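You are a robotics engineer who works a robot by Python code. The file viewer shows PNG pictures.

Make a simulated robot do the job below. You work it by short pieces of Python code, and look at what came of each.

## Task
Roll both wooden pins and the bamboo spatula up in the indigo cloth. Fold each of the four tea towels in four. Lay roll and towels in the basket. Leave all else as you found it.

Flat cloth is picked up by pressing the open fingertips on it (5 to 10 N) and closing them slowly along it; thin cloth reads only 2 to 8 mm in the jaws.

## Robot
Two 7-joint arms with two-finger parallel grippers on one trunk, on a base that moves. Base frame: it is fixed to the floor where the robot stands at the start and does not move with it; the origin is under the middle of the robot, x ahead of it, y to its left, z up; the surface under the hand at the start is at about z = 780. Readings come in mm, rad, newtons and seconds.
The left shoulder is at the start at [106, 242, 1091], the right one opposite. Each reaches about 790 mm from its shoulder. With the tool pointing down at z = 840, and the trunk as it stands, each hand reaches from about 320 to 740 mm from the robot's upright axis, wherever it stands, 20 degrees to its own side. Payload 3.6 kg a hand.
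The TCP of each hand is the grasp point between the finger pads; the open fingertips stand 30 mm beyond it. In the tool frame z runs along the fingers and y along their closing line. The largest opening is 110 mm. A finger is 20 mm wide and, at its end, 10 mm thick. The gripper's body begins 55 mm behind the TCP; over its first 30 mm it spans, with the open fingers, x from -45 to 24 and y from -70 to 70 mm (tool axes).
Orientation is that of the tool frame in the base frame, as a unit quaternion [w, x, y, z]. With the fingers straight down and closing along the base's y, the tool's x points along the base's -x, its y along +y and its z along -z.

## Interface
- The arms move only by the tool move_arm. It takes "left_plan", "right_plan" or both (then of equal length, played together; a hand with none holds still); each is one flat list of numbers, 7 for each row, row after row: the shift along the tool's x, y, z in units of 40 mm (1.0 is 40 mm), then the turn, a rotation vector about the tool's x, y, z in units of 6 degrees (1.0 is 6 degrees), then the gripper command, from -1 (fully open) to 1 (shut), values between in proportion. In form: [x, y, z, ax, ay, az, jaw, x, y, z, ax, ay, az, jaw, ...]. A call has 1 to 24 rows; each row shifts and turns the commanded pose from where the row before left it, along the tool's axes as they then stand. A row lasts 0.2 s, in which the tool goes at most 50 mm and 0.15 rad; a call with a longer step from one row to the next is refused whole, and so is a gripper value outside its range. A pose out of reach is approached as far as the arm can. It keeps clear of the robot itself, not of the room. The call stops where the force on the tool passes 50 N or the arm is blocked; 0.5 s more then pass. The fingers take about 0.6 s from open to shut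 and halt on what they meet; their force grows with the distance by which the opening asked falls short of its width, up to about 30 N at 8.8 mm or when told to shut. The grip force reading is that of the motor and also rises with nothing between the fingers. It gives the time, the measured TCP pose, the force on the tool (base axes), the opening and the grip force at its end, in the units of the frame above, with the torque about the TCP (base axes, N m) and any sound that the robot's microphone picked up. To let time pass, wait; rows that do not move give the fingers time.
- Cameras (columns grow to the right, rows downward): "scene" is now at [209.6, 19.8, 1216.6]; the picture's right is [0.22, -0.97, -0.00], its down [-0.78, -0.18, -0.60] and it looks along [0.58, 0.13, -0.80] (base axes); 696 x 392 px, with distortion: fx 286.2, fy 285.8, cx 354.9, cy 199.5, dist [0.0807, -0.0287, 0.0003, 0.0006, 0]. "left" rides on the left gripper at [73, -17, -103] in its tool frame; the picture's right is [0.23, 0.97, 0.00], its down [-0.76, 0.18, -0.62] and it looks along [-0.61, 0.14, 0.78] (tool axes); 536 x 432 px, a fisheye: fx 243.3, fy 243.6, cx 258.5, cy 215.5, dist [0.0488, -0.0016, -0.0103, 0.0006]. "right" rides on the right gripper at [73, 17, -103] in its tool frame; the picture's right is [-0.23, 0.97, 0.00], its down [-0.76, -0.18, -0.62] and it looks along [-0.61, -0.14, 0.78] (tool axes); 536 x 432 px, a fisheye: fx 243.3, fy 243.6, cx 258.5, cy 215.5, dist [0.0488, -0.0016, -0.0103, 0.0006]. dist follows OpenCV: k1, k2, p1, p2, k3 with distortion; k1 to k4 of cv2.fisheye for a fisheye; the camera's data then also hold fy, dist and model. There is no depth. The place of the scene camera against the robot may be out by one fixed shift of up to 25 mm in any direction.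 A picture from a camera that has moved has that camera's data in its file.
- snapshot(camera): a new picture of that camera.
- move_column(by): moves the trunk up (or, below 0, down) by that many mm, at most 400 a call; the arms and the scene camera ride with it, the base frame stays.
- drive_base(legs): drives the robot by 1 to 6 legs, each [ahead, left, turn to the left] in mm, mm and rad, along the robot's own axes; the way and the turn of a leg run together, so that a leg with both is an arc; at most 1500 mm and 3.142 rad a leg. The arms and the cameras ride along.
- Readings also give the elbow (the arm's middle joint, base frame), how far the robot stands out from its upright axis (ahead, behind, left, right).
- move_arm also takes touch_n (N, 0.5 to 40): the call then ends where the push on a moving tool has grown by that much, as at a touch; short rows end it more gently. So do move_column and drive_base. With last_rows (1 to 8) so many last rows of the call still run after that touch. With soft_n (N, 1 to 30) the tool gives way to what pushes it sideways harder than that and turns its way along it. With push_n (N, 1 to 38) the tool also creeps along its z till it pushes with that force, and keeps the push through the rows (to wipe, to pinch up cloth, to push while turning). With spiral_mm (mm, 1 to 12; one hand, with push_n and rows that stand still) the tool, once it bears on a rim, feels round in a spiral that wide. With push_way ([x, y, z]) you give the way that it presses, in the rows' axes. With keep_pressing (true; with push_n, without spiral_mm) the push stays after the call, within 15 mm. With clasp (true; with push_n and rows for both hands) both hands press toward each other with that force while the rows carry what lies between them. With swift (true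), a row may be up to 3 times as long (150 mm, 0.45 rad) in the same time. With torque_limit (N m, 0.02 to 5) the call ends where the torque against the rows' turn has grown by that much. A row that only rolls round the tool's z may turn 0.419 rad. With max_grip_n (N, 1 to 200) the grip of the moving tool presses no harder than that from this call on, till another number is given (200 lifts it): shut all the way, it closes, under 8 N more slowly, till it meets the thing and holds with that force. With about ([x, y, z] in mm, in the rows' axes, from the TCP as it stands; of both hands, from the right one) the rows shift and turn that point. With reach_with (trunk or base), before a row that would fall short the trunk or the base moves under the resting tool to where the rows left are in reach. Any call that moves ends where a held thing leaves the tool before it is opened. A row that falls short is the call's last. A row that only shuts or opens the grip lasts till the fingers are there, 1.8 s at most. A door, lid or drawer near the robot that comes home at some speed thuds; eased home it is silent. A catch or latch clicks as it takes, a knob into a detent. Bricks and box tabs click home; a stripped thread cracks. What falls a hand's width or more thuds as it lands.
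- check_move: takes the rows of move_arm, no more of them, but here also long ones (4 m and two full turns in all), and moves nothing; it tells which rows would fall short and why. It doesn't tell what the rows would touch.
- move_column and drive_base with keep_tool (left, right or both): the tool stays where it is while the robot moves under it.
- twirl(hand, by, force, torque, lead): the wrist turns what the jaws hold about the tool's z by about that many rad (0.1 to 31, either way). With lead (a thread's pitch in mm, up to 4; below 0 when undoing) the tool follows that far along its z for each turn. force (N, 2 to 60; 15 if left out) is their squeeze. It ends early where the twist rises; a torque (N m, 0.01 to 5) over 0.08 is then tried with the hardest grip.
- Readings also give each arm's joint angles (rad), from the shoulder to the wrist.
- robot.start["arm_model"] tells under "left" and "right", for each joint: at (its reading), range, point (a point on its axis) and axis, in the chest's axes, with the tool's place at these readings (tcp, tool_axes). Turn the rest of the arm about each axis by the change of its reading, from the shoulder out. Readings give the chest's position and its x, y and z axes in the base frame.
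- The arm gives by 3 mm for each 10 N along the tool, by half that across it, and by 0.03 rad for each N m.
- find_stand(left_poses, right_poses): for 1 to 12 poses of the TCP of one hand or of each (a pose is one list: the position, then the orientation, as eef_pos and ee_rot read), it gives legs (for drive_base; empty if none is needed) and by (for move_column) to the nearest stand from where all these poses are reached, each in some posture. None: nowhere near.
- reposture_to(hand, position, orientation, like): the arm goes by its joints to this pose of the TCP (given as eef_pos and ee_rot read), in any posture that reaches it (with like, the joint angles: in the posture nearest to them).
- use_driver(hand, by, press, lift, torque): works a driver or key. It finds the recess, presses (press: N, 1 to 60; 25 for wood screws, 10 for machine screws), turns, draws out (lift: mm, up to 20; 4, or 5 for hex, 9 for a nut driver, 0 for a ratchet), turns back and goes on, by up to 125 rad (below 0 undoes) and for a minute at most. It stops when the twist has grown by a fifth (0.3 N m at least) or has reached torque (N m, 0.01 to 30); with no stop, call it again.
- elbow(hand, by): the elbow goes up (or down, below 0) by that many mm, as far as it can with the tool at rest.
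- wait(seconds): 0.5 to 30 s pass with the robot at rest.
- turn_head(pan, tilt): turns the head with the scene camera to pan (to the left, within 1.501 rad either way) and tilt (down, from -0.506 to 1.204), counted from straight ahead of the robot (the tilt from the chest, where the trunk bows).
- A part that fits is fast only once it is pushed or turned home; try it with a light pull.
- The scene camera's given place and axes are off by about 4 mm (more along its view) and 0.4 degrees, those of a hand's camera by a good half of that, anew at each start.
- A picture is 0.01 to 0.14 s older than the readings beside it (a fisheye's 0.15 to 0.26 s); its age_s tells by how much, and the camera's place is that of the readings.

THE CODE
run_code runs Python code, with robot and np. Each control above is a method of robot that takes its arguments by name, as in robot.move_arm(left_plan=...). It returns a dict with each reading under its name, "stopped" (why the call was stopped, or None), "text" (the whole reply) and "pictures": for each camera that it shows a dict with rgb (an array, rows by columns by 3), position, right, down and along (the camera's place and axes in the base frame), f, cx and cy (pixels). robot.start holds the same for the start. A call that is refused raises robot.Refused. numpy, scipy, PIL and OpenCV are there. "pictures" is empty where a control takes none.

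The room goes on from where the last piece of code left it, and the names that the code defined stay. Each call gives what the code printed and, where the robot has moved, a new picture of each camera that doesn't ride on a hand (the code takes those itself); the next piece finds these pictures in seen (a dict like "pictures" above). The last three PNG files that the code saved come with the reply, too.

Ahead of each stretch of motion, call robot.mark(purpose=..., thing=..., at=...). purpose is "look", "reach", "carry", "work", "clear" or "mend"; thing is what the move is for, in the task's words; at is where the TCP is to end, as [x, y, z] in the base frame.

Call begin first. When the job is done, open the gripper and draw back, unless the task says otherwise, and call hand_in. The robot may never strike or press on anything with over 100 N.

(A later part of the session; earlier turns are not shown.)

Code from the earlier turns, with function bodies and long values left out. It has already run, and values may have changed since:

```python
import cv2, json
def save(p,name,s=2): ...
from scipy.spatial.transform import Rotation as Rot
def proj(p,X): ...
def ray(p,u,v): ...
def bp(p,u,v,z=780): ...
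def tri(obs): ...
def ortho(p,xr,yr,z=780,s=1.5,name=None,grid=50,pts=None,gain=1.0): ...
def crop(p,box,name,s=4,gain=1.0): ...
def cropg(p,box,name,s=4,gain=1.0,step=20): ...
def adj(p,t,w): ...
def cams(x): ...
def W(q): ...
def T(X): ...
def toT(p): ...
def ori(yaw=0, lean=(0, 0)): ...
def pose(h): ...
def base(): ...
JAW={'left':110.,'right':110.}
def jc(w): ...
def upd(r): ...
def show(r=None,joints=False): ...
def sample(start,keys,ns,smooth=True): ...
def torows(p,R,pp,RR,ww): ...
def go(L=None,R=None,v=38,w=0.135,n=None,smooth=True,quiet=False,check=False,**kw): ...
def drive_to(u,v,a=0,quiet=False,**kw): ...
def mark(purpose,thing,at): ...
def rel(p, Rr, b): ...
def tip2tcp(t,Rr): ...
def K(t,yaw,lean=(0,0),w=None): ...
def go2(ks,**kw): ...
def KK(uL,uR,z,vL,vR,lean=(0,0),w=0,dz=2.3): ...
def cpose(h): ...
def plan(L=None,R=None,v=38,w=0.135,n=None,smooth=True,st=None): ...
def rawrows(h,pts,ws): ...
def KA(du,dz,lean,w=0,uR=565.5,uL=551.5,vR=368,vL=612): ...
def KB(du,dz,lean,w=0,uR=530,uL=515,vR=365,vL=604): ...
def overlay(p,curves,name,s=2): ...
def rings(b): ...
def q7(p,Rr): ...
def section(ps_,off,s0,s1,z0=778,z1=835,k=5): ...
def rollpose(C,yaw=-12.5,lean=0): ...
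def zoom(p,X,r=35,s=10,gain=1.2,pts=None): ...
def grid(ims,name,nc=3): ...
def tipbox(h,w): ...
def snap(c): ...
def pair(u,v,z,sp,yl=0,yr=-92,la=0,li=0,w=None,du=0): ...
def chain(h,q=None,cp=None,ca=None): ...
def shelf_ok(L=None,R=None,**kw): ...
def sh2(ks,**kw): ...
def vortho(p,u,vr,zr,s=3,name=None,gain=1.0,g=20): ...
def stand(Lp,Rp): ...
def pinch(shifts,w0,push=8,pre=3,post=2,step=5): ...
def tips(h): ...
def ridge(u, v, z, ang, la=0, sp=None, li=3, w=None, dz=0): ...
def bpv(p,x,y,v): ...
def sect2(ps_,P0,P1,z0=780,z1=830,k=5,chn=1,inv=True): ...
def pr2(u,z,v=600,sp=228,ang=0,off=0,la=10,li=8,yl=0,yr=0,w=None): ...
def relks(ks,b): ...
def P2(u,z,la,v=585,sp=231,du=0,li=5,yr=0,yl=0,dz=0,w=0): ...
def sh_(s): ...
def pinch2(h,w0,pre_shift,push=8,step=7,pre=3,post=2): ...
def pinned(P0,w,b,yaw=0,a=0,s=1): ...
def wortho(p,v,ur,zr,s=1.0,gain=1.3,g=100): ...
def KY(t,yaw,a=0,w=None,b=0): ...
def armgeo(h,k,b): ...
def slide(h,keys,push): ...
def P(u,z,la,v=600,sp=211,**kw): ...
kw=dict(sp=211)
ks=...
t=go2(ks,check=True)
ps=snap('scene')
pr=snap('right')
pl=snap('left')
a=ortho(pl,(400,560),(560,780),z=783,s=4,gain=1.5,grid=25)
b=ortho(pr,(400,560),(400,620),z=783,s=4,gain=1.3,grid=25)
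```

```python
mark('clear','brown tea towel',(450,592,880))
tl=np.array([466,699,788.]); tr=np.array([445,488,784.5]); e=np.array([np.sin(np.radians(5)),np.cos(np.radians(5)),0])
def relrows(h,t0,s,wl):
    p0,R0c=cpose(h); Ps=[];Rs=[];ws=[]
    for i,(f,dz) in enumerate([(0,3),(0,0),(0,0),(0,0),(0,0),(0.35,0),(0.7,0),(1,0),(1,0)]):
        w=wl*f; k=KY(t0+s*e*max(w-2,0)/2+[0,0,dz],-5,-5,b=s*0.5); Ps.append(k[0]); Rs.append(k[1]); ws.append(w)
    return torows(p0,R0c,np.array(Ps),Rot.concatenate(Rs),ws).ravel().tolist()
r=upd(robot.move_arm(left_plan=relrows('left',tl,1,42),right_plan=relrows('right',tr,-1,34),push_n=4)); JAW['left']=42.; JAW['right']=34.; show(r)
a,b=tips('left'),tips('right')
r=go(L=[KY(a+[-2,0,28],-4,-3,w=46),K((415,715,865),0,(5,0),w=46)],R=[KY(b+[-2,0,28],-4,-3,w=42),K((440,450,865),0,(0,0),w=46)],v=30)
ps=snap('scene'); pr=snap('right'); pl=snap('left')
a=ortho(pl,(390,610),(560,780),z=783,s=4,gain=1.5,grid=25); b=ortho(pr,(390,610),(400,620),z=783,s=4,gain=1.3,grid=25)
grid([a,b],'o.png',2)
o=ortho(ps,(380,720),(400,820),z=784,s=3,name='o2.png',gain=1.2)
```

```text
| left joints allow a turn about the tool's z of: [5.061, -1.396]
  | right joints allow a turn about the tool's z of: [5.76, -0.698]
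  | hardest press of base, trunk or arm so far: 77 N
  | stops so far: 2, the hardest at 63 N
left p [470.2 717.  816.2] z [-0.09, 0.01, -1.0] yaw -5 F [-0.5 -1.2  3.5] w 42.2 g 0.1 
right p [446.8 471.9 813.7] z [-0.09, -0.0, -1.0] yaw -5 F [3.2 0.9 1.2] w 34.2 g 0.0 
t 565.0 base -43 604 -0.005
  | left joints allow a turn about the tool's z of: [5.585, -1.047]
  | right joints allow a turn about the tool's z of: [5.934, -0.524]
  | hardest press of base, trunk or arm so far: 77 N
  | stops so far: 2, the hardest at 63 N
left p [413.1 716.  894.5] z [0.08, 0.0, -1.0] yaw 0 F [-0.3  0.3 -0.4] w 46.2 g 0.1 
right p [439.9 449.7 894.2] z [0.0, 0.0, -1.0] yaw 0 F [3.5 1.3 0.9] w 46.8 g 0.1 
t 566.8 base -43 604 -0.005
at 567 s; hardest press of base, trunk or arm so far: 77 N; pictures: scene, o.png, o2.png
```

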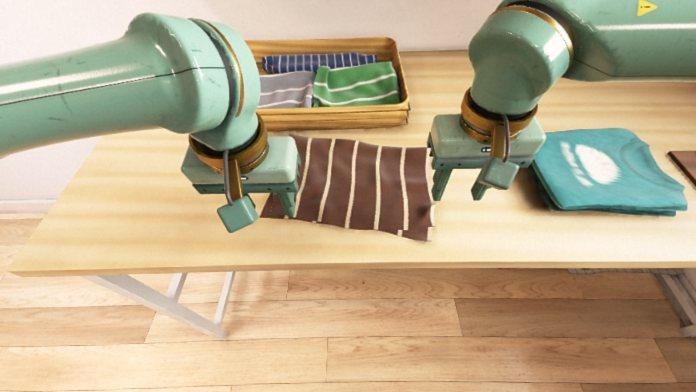

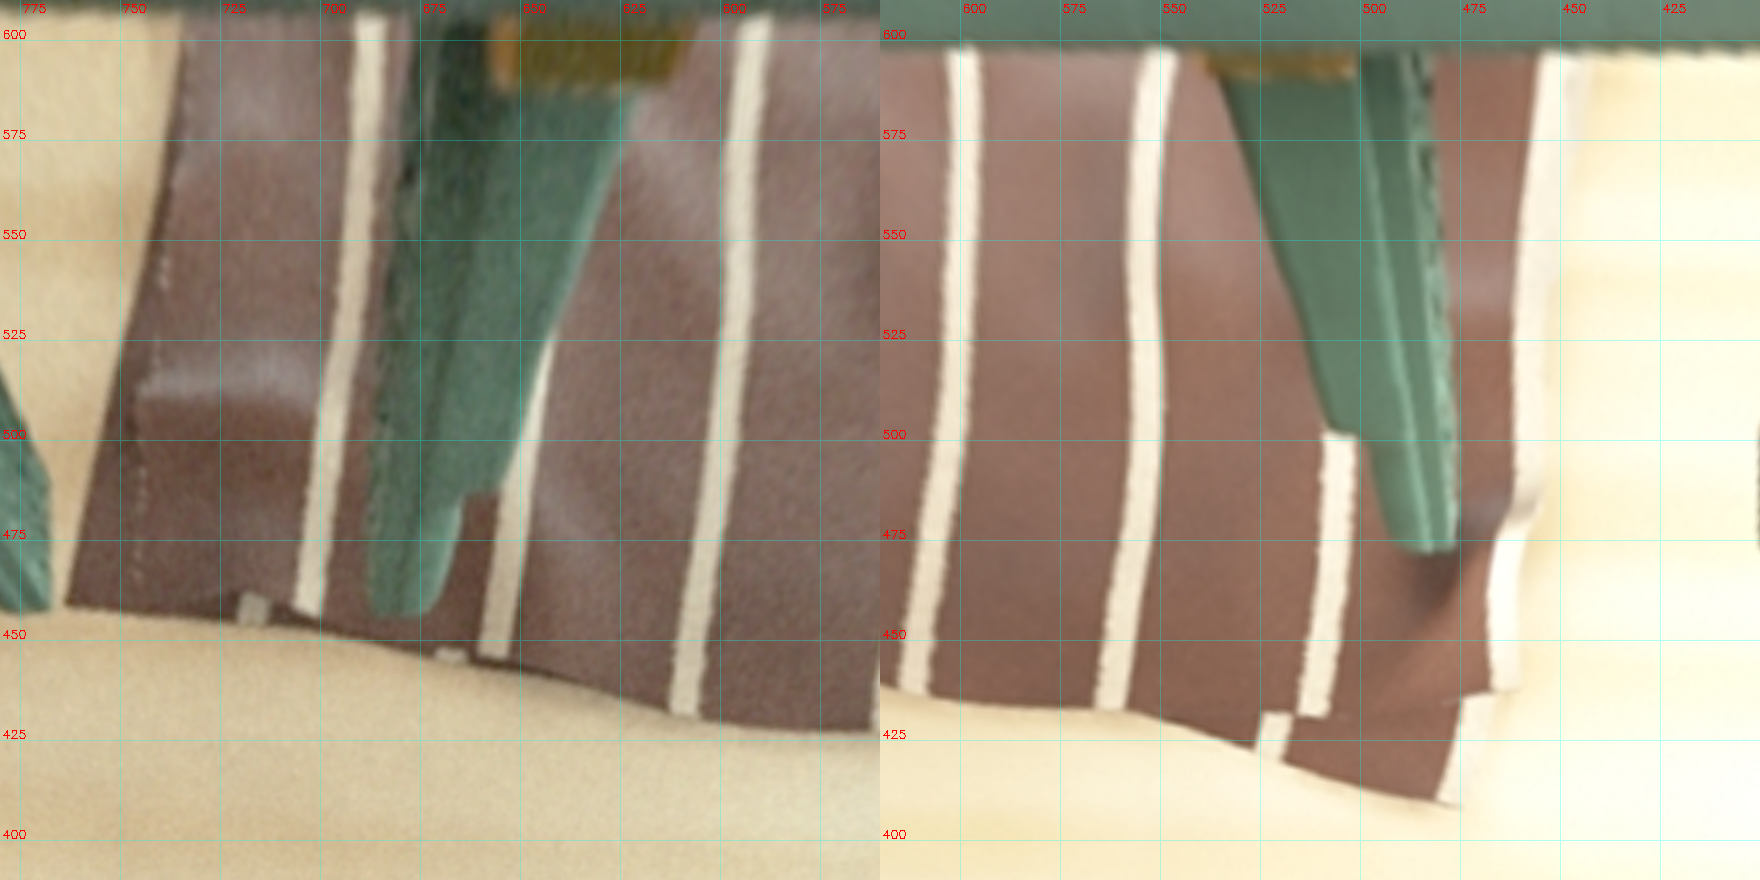

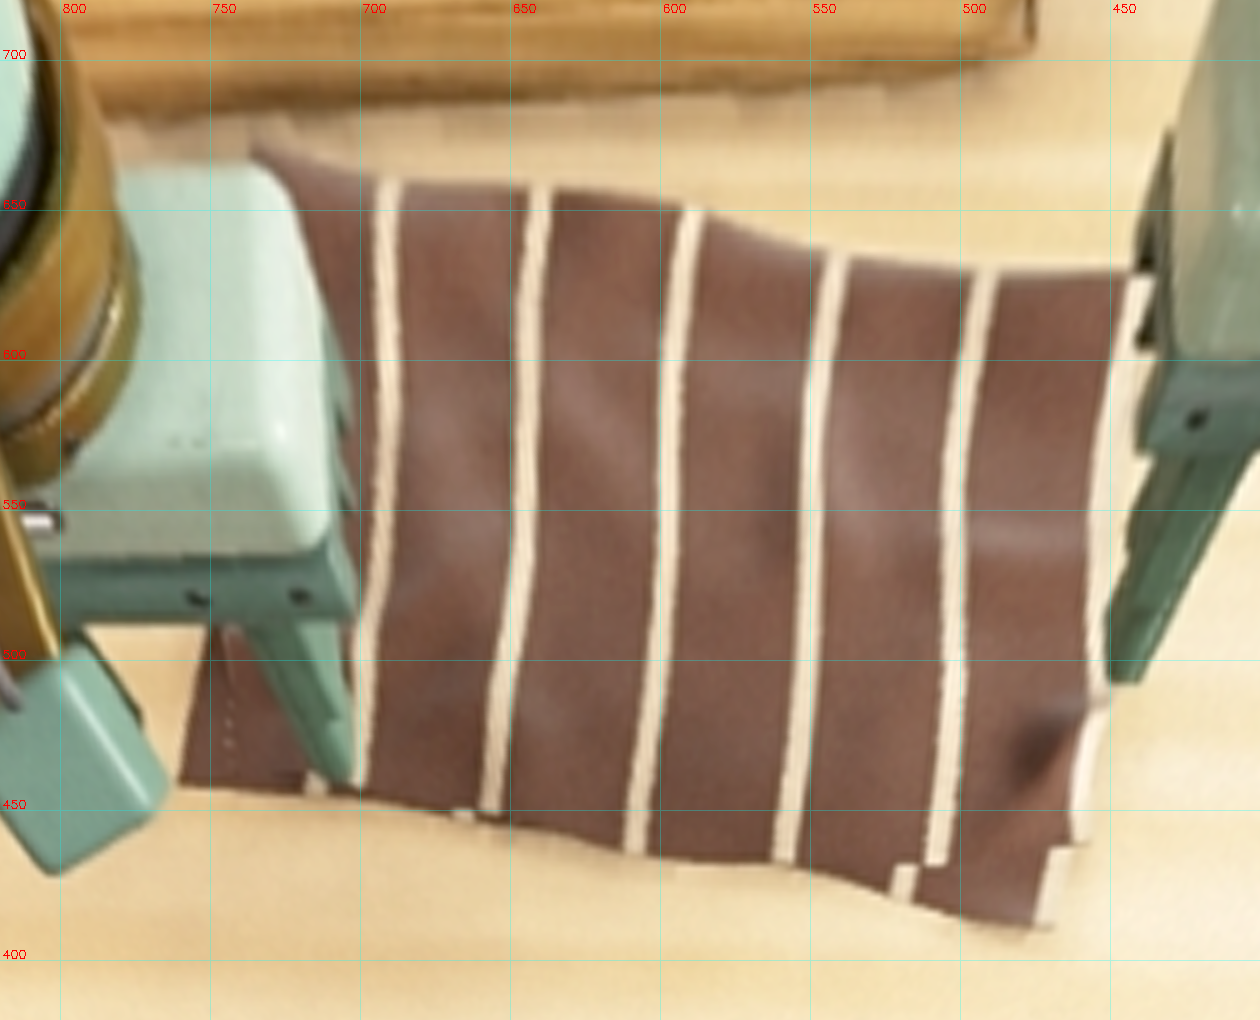

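```python
mark('reach','brown tea towel',(444,610,818))
r=drive_to(56,606,0,quiet=True); print(base())
L=[K((470,655,850),-4,(6,0),w=46),KY((447,609,797),-7,2,w=46)]
R=[K((600,525,862),-4,(-2,0),w=46),KY((619,590,822),-7,-3,w=46)]
t=go(L=L,R=R,check=True)
assert 'every row is in reach' in t
r=go(L=L,R=R,v=30)
ps=snap('scene'); pr=snap('right'); pl=snap('left')
a=ortho(pl,(390,550),(500,710),z=783,s=4,gain=1.5,grid=25); b=ortho(pr,(540,700),(490,700),z=783,s=4,gain=1.4,grid=25)
grid([a,b],'o.png',2)
```

```text
[ 57.1 608.3  -0. ]
6 rows: every row is in reach
  | left joints allow a turn about the tool's z of: [5.585, -0.873]
  | right joints allow a turn about the tool's z of: [5.76, -0.524]
  | hardest press of base, trunk or arm so far: 77 N
  | stops so far: 2, the hardest at 63 N
left p [446.  609.  826.7] z [0.03, -0.01, -1.0] yaw -7 F [-0.5  0.3  0.2] w 46.2 g 0.0 
right p [620.6 589.7 852.3] z [-0.05, 0.01, -1.0] yaw -7 F [3.1 1.2 1.1] w 46.8 g 0.1 
t 571.1 base 57 608 -0.006
at 571 s; hardest press of base, trunk or arm so far: 77 N; pictures: scene, o.png
```

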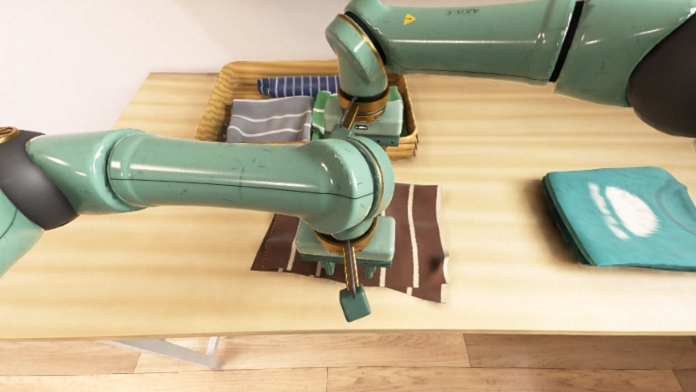

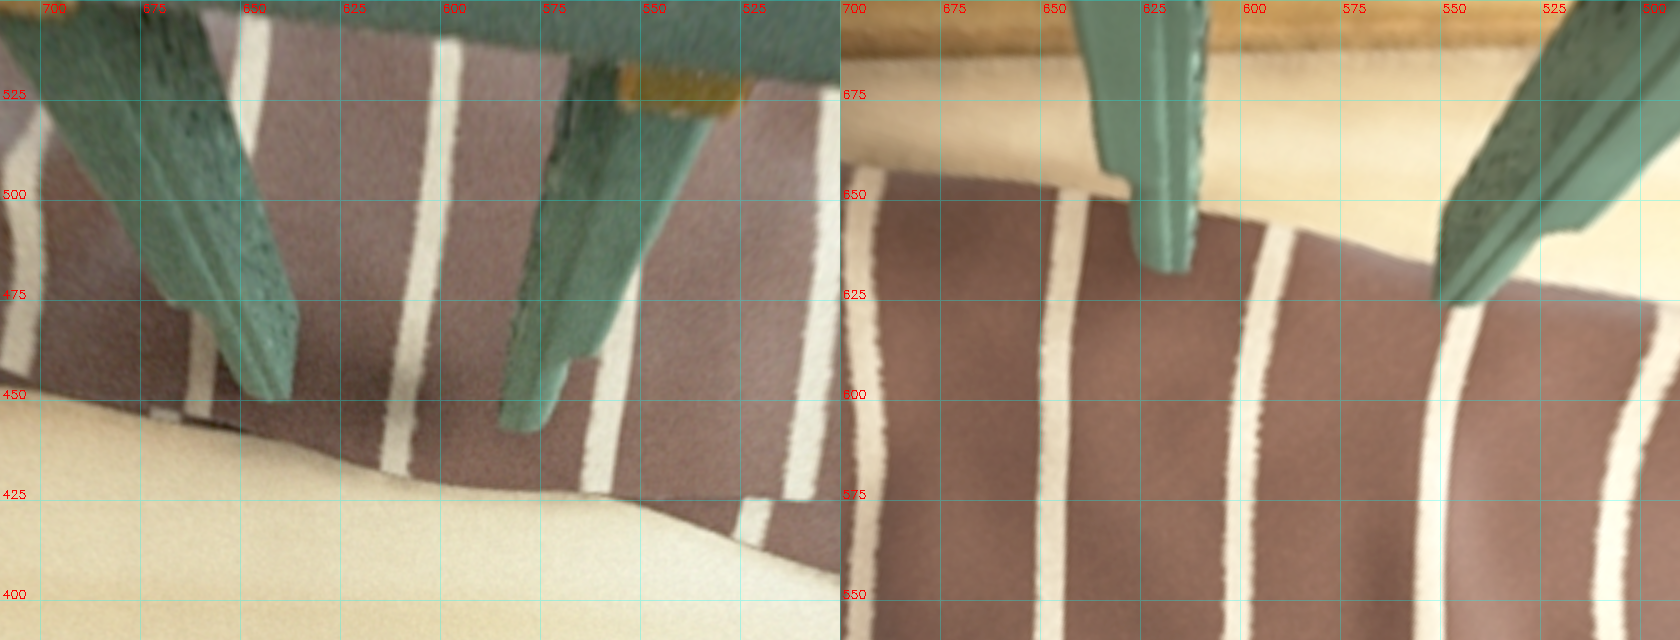

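```python
r=go(L=[KY((446,609,787),-11,0,w=46)],R=[KY((624,590,785.5),-11,-3,w=46)],v=14,quiet=True)
sh=[[0,0,0]]*3+[[4,-0.7,0],[9,-1.6,0],[13,-2.3,0]]
r=upd(robot.move_arm(left_plan=rawrows('left',sh,[46]*6),right_plan=rawrows('right',[[0,0,0]]*6,[46]*6),push_n=3)); show(r)
pl=snap('left'); pr=snap('right')
a=ortho(pl,(390,550),(500,710),z=783,s=4,gain=1.5,grid=25); b=ortho(pr,(540,700),(490,700),z=783,s=4,gain=1.4,grid=25)
grid([a,b],'o.png',2)
```

```text
| left joints allow a turn about the tool's z of: [5.411, -0.873]
  | right joints allow a turn about the tool's z of: [5.76, -0.524]
  | hardest press of base, trunk or arm so far: 77 N
  | stops so far: 2, the hardest at 63 N
left p [458.7 606.8 814.5] z [-0.0, 0.0, -1.0] yaw -11 F [-1.9  1.1  4.5] w 46.2 g 0.0 
right p [625.3 589.4 812.7] z [-0.05, 0.01, -1.0] yaw -11 F [2.9 0.3 2.5] w 45.6 g 0.1 
t 574.0 base 57 608 -0.006
at 574 s; hardest press of base, trunk or arm so far: 77 N; pictures: scene, o.png
```

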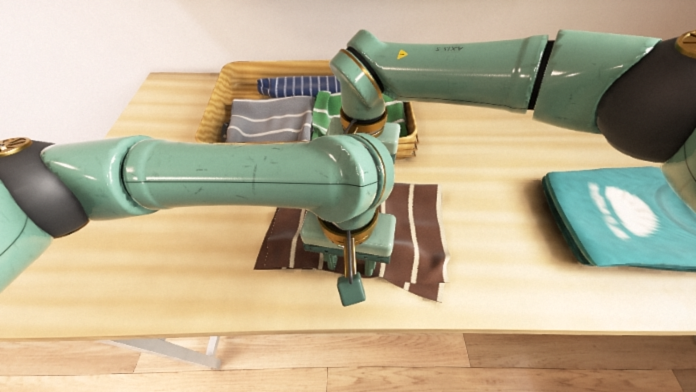

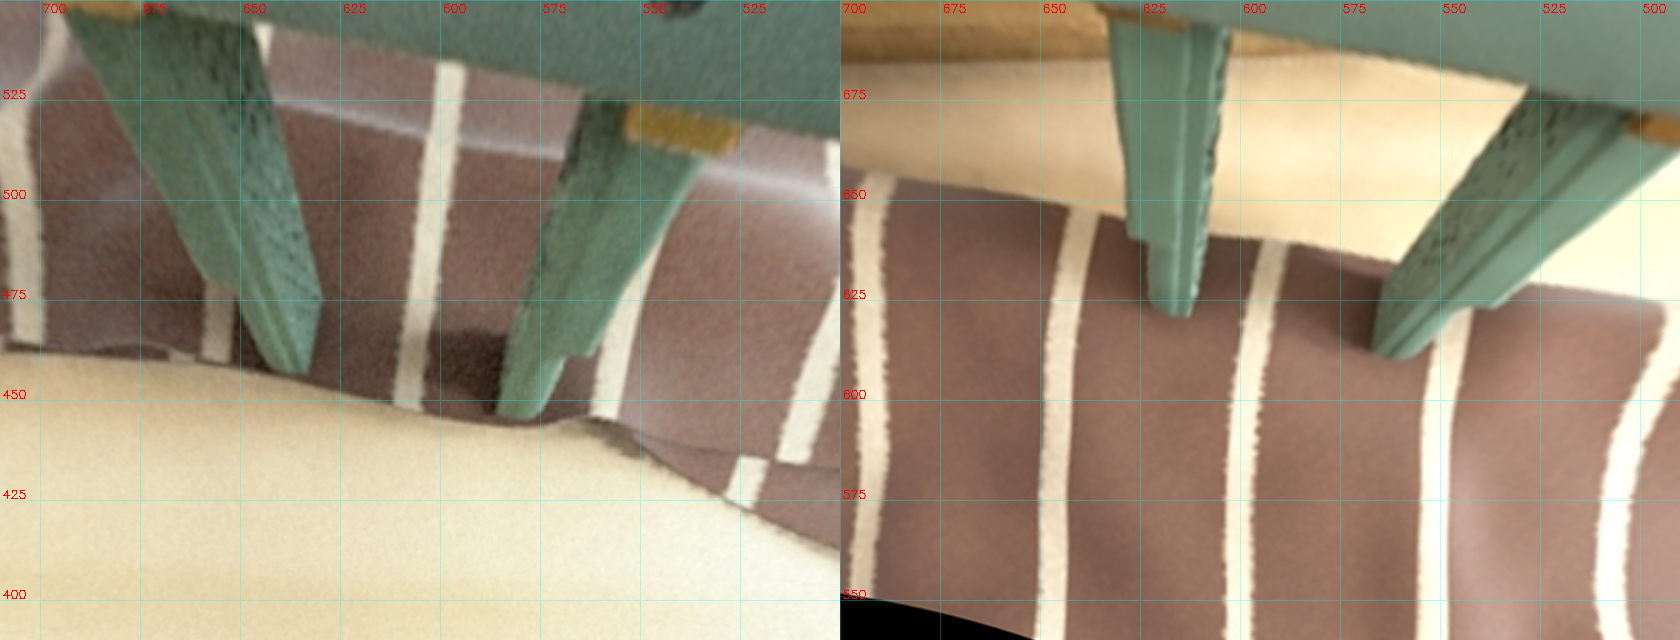

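```python
sh=[[-4,0.7,0],[-9,1.6,0],[-14,2.5,0]]
r=upd(robot.move_arm(left_plan=rawrows('left',sh,[46]*3),right_plan=rawrows('right',[[0,0,0]]*3,[46]*3),push_n=3))
r=go(L=[KY((443,610,792),-10,3,w=46),KY((442,610,792),-10,4,w=74),KY((442,610,786),-10,4,w=74)],n=[1,2,1],quiet=True)
pl=snap('left'); a=ortho(pl,(390,550),(500,710),z=783,s=4,gain=1.5,grid=25)
r=upd(robot.move_arm(left_plan=rawrows('left',[[0,0,0]]*8,[74,74,74,67,60,53,46,46]),right_plan=rawrows('right',[[0,0,0]]*8,[46,46,46,39,32,25,18,18]),push_n=10)); JAW['left']=46.; JAW['right']=18.; show(r)
pl=snap('left'); pr=snap('right'); b=ortho(pl,(390,550),(500,710),z=783,s=4,gain=1.5,grid=25)
c=ortho(pr,(540,700),(490,700),z=783,s=4,gain=1.4,grid=25)
grid([a,b,c],'o.png',2)
```

```text
| left joints allow a turn about the tool's z of: [5.585, -0.873]
  | right joints allow a turn about the tool's z of: [5.76, -0.524]
  | hardest press of base, trunk or arm so far: 77 N
  | stops so far: 2, the hardest at 63 N
left p [439.4 609.9 814. ] z [0.07, -0.01, -1.0] yaw -10 F [-1.   1.6 10.2] w 46.0 g 1.2 
right p [624.9 589.6 812.4] z [-0.05, 0.01, -1.0] yaw -11 F [2.3 0.  8.9] w 17.2 g 0.5 
t 578.1 base 57 608 -0.006
at 578 s; hardest press of base, trunk or arm so far: 77 N; pictures: scene, o.png
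```

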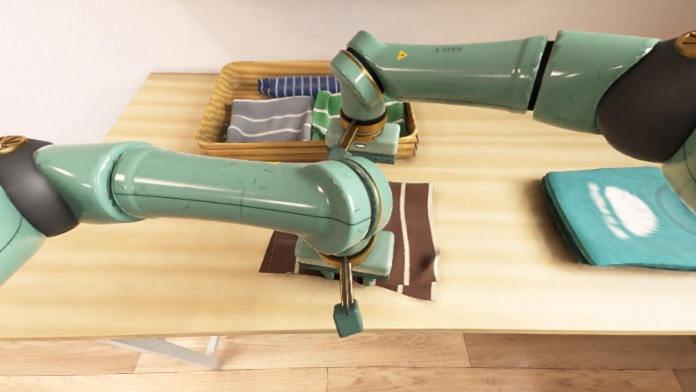

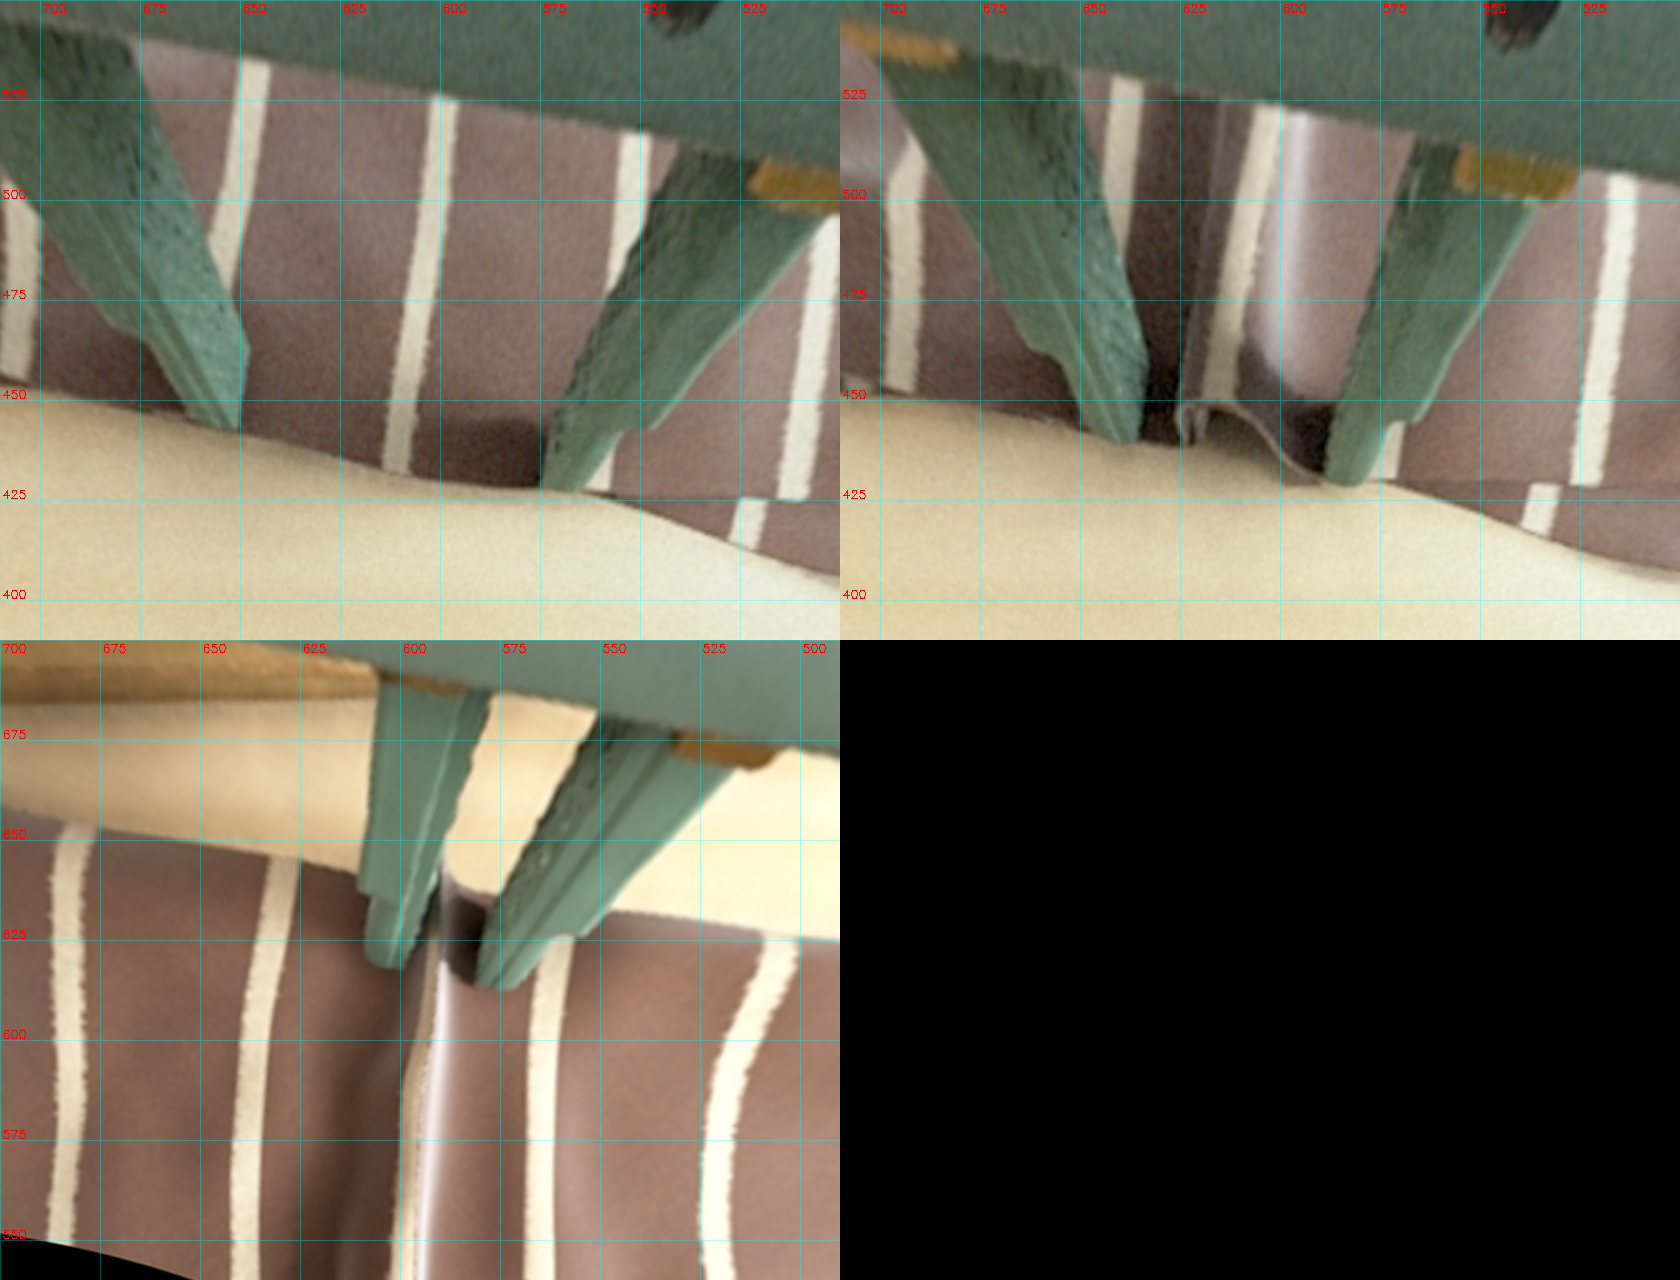

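```python
r=upd(robot.move_arm(left_plan=rawrows('left',[[0,0,0]]*8,[38,30,21,12,0,0,0,0]),right_plan=rawrows('right',[[0,0,0]]*8,[18,18,15,12,0,0,0,0]),push_n=8)); JAW['left']=JAW['right']=0.; show(r)
pl=snap('left'); pr=snap('right'); b=ortho(pl,(390,550),(500,710),z=783,s=4,gain=1.5,grid=25)
c=ortho(pr,(540,700),(490,700),z=783,s=4,gain=1.4,grid=25)
grid([b,c],'o.png',2)
```

```text
| left joints allow a turn about the tool's z of: [5.585, -0.873]
  | right joints allow a turn about the tool's z of: [5.76, -0.524]
  | hardest press of base, trunk or arm so far: 77 N
  | stops so far: 2, the hardest at 63 N
left p [439.6 610.3 814.2] z [0.07, -0.01, -1.0] yaw -10 F [-0.6  0.9  8.1] w 12.4 g 28.4 
right p [624.8 589.8 812.3] z [-0.05, 0.01, -1.0] yaw -11 F [3.8 2.3 7.6] w 4.4 g 7.0 
t 585.1 base 57 608 -0.006
at 585 s; hardest press of base, trunk or arm so far: 77 N; pictures: scene, o.png
```

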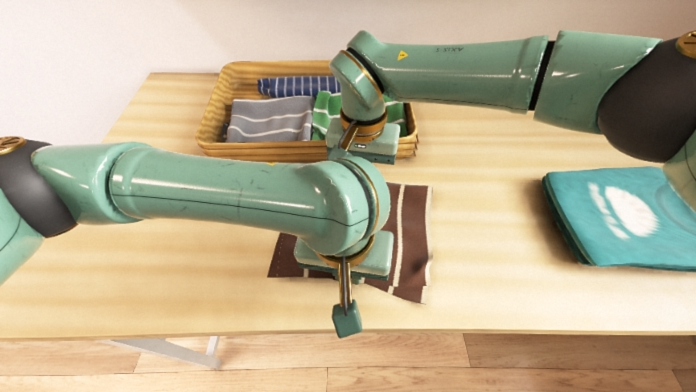

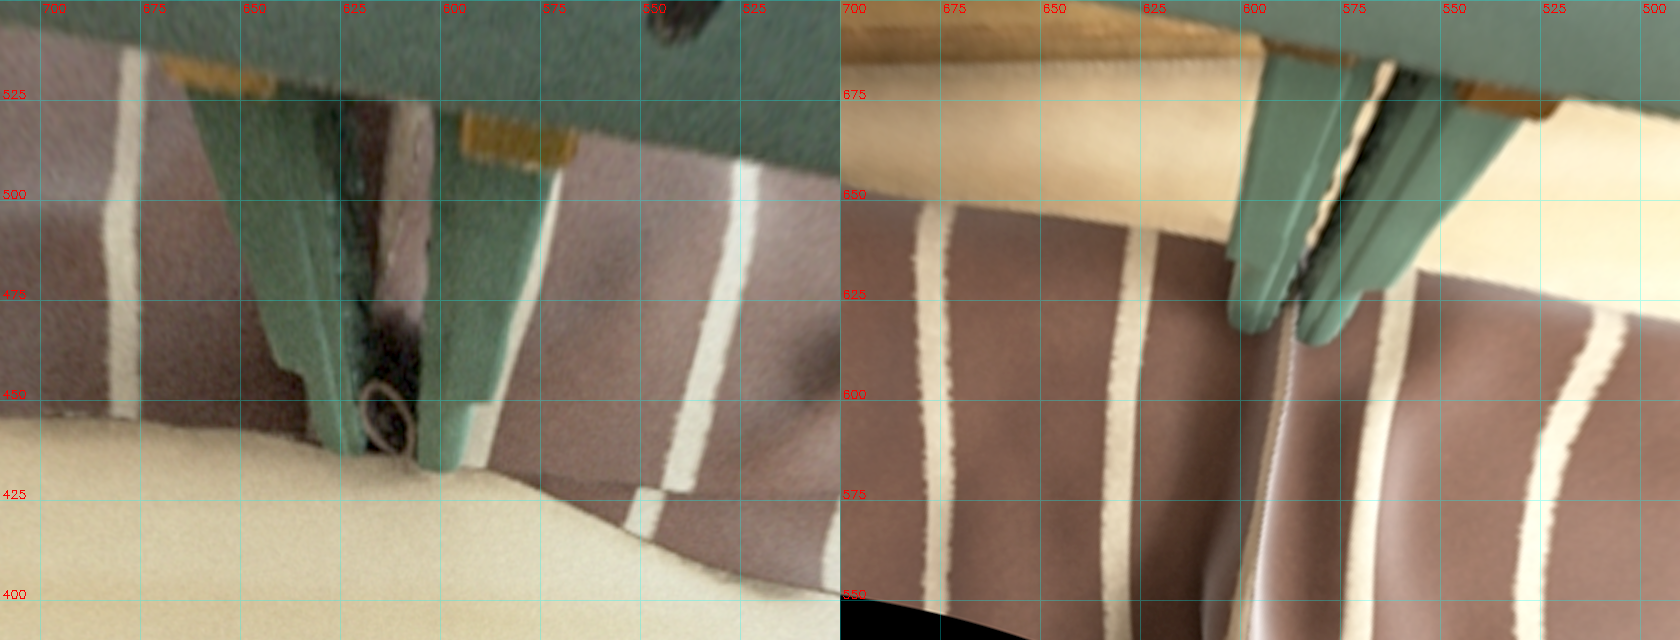

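```python
tl,tr=tips('left'),tips('right'); D=float(np.linalg.norm((tr-tl)[:2])); print(tl,tr,D)
mark('work','brown tea towel',(526,602,975))
ks=[ridge(532,600,813,-8,0,sp=D,li=4,w=0,dz=-2),ridge(527,601,866,-19,4,sp=D+1,li=3,w=0,dz=-8),ridge(521,602,924,-51,12,sp=D+1,w=0,dz=-10),ridge(524,604,948,-87,23,sp=D+1,w=0,dz=-10)]
print(sh2(ks)); t=go2(ks,check=True)
assert 'every row is in reach' in t
r=go2(ks,v=28)
ps=snap('scene'); pr=snap('right'); pl=snap('left')
save(ps,'s.png',2)
grid([cv2.resize(pl['rgb'],None,fx=1.6,fy=1.6,interpolation=cv2.INTER_CUBIC),cv2.resize(pr['rgb'],None,fx=1.6,fy=1.6,interpolation=cv2.INTER_CUBIC)],'h.png',2)
```

```text
[441.9 609.8 780.6] [623.1 590.2 778.9] 182.3071121009276
94
13 rows: every row is in reach
  | left joints allow a turn about the tool's z of: [4.189, -2.269]
  | right joints allow a turn about the tool's z of: [4.014, -2.618]
  | hardest press of base, trunk or arm so far: 77 N
  | stops so far: 2, the hardest at 63 N
left p [507.9 696.8 971.4] z [0.39, -0.05, -0.92] yaw -87 F [-0.2 -3.5  0.2] w 4.4 g 8.9 
right p [518.6 511.5 980.9] z [0.39, 0.05, -0.92] yaw -87 F [-0.3  3.2 -0.4] w 4.4 g 7.3 
t 588.6 base 57 608 -0.006
at 589 s; hardest press of base, trunk or arm so far: 77 N; pictures: scene, s.png, h.png
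```

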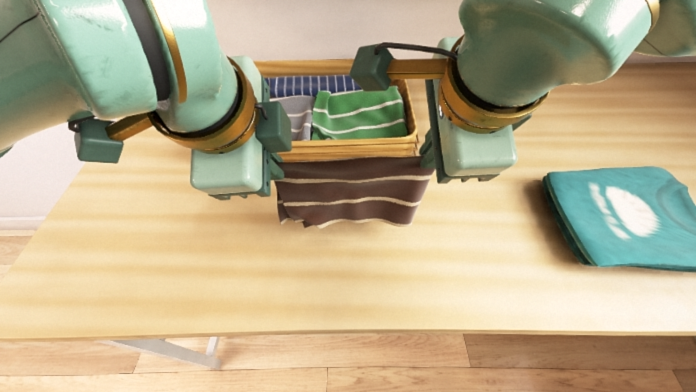

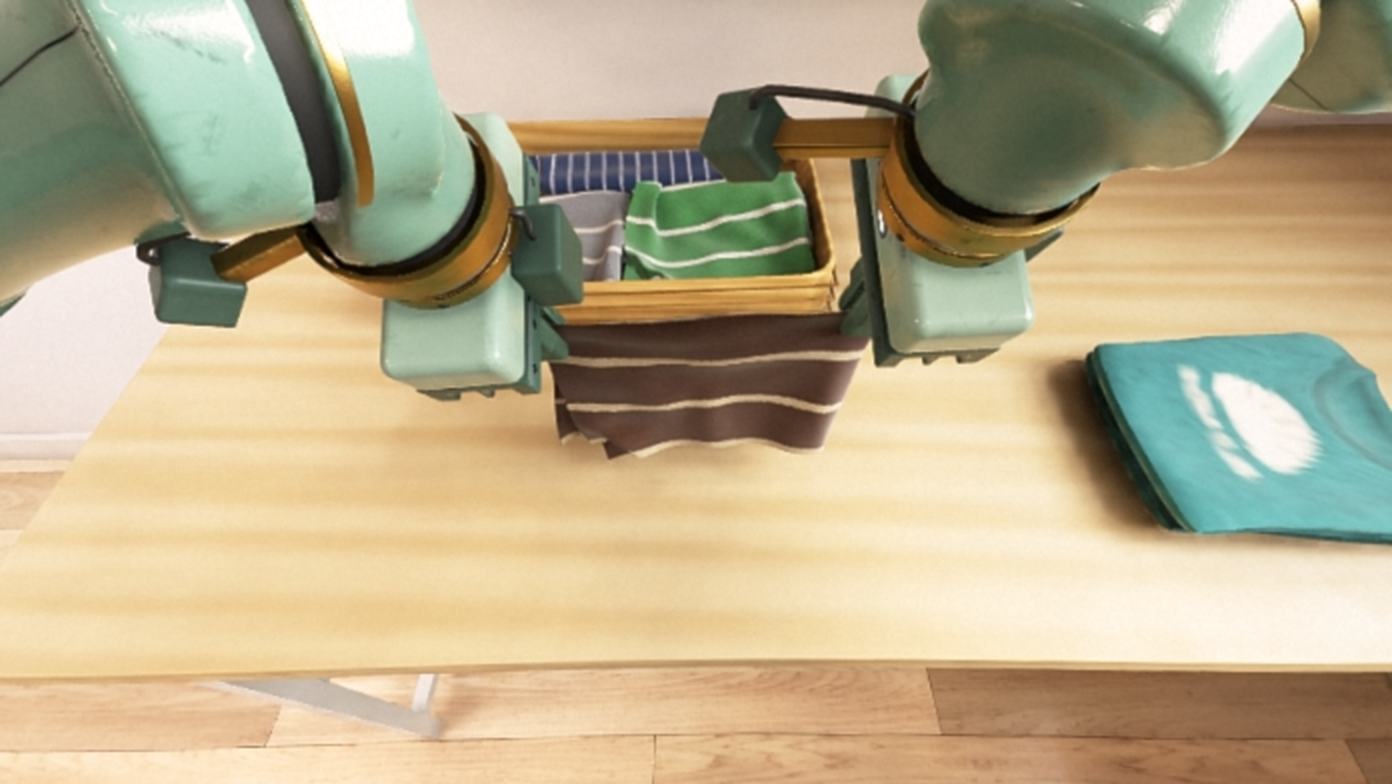

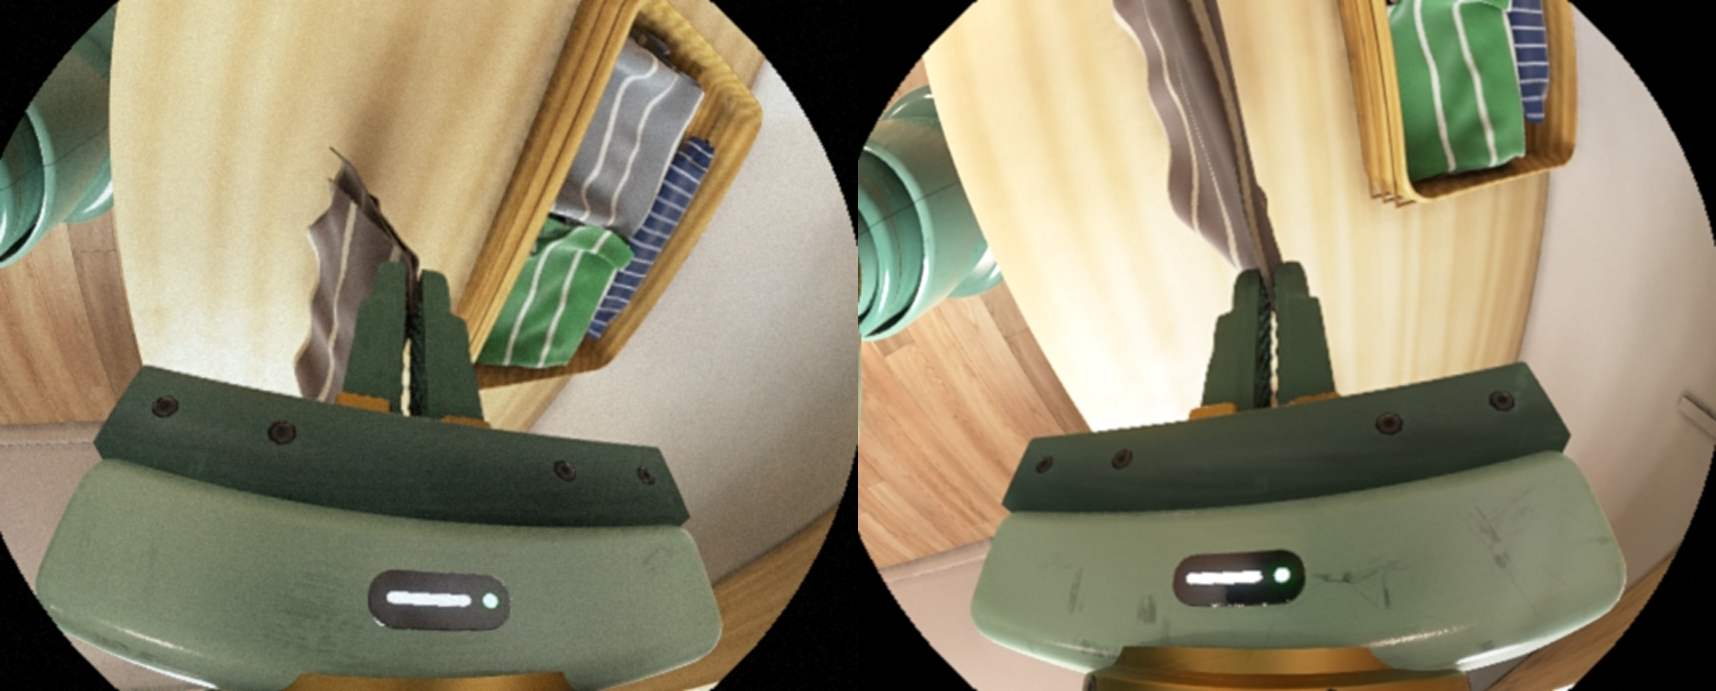

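```python
mark('carry','brown tea towel',(830,775,860))
r=drive_to(162,779,0,quiet=True); print(base(),tips('left'),tips('right'))
V=775; D=D-1
ks=[ridge(668,V,932,-87,24,sp=D,w=0,dz=-10),ridge(720,V,920,-86,23,sp=D,w=0,dz=-10),ridge(773,V,890,-86,17,sp=D,w=0,dz=-9),ridge(813,V,852,-85,9,sp=D,w=0,dz=-8),ridge(831,V,831,-85,4,sp=D,w=0,dz=-7)]
print(sh2(ks)); t=go2(ks,check=True)
assert 'every row is in reach' in t
r=go2(ks,v=28)
ps=snap('scene'); pr=snap('right'); pl=snap('left')
save(ps,'s.png',2)
a=ortho(pl,(640,1000),(600,960),z=815,s=2.5,gain=1.2);b=ortho(pr,(640,1000),(600,960),z=815,s=2.5,gain=1.2)
grid([a,b],'o2.png',2)
```

```text
[161.7 783.9   0. ] [625.3 873.9 942.8] [636.6 691.5 953. ]
41
9 rows: every row is in reach
  | left joints allow a turn about the tool's z of: [2.793, -3.142]
  | right joints allow a turn about the tool's z of: [4.712, -1.571]
  | hardest press of base, trunk or arm so far: 77 N
  | stops so far: 2, the hardest at 63 N
left p [819.8 866.  857.9] z [0.07, -0.05, -1.0] yaw -85 F [ 0.3 -2.1 -0.4] w 4.4 g 9.0 
right p [835.5 683.1 864.5] z [0.07, 0.06, -1.0] yaw -85 F [-0.6  2.2 -0.3] w 4.4 g 6.6 
t 594.3 base 161 784 0.002
at 594 s; hardest press of base, trunk or arm so far: 77 N; pictures: scene, s.png, o2.png
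```

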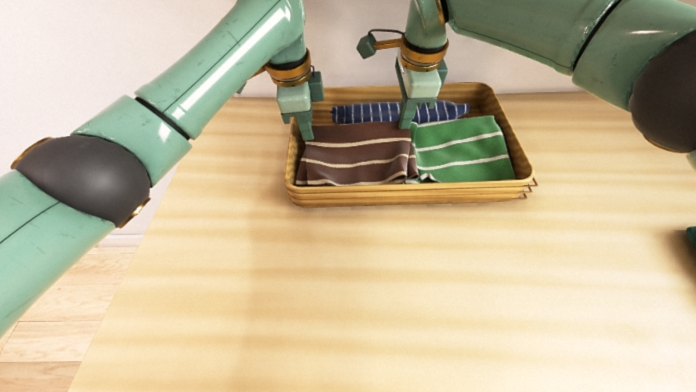

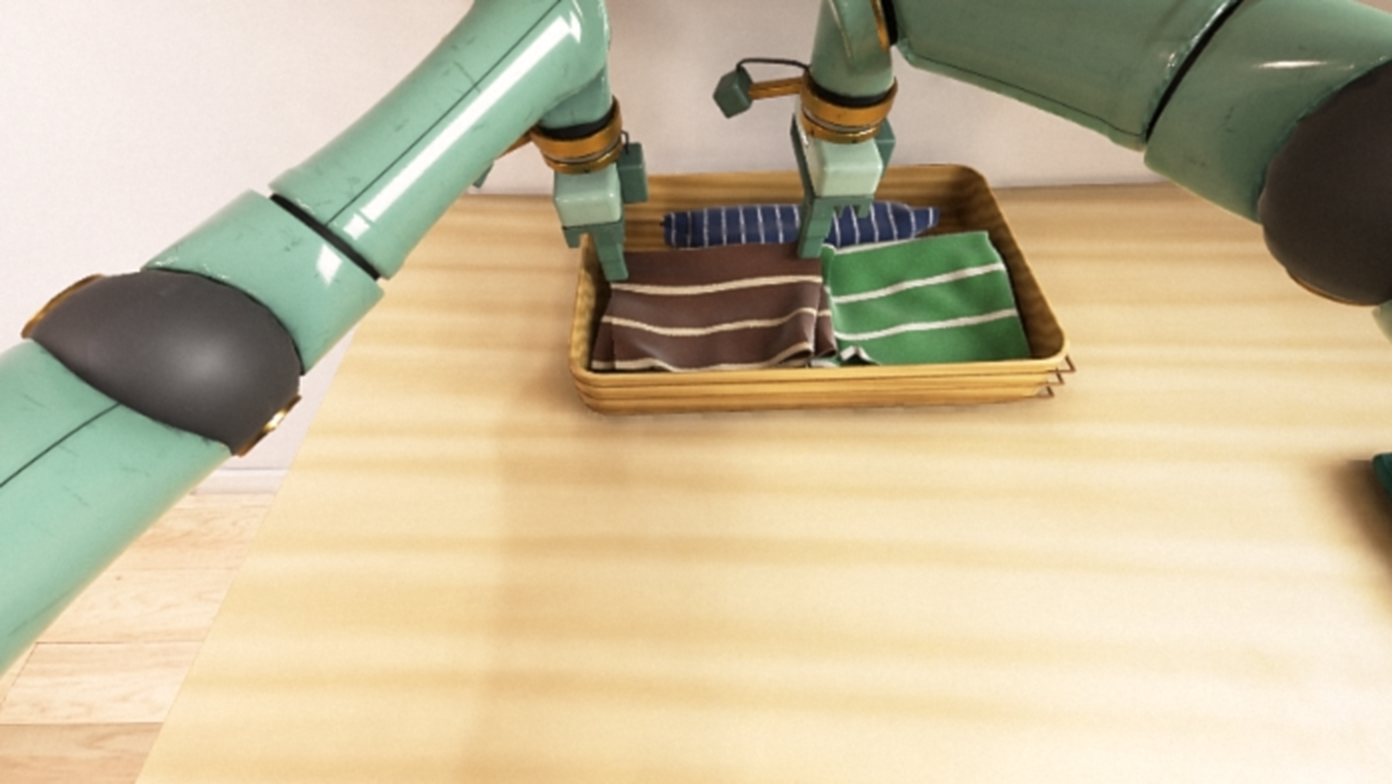

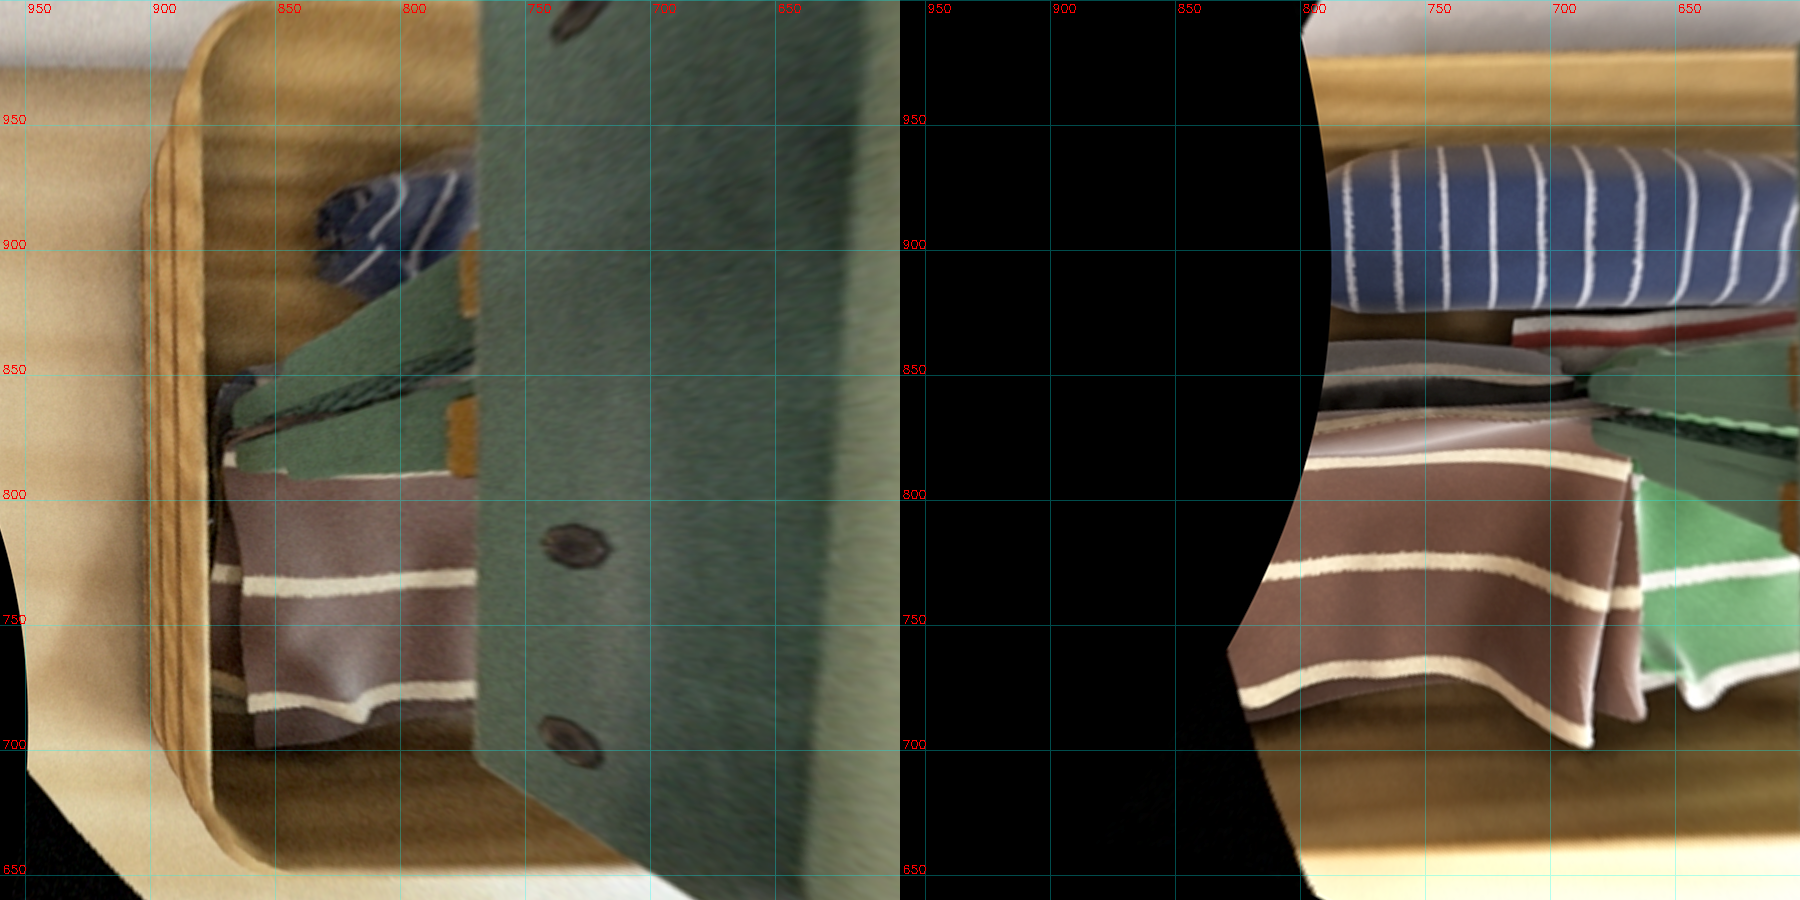

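```python
mark('clear','brown tea towel',(740,775,920))
ks=[ridge(832,V,831,-85,4,sp=D,w=24,dz=-7),ridge(847,V,844,-85,4,sp=D,w=24,dz=-7),ridge(854,V,862,-85,6,sp=D,w=24,dz=-3),ridge(846,V,882,-82,8,sp=D+6,w=26),ridge(812,V-6,894,-62,10,sp=D+36,w=40),
    (K((765,V+95,898),-25,(10,0),w=60),K((780,V-130,898),-25,(10,0),w=60)),(K((735,V+85,895),0,(10,0),w=80),K((735,V-165,895),0,(10,0),w=80))]
nn=[3,1,1,1,None,None,None]
print(sh2(ks)); t=go2(ks,check=True,n=nn)
assert 'every row is in reach' in t
r=go2(ks,v=30,n=nn)
ps=snap('scene'); pr=snap('right'); pl=snap('left')
save(ps,'s.png',2)
a=ortho(pl,(660,980),(460,920),z=818,s=2.0,gain=1.2);b=ortho(pr,(660,980),(460,920),z=818,s=2.0,gain=1.2)
grid([a,b],'o2.png',2)
grid([cv2.resize(pl['rgb'],None,fx=1.6,fy=1.6,interpolation=cv2.INTER_CUBIC),cv2.resize(pr['rgb'],None,fx=1.6,fy=1.6,interpolation=cv2.INTER_CUBIC)],'h.png',2)
```

```text
43
18 rows: every row is in reach
  | left joints allow a turn about the tool's z of: [5.236, -1.222]
  | right joints allow a turn about the tool's z of: [5.934, -0.524]
  | hardest press of base, trunk or arm so far: 77 N
  | stops so far: 2, the hardest at 63 N
left p [729.9 860.3 923.6] z [0.18, -0.0, -0.98] yaw 0 F [-0.6  0.3 -0.5] w 80.2 g 0.0 
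right p [730.6 608.8 925. ] z [0.17, 0.0, -0.99] yaw 0 F [3.4 1.5 1.1] w 80.0 g 0.2 
t 598.4 base 161 784 0.002
at 598 s; hardest press of base, trunk or arm so far: 77 N; pictures: scene, s.png, o2.png, h.png
```

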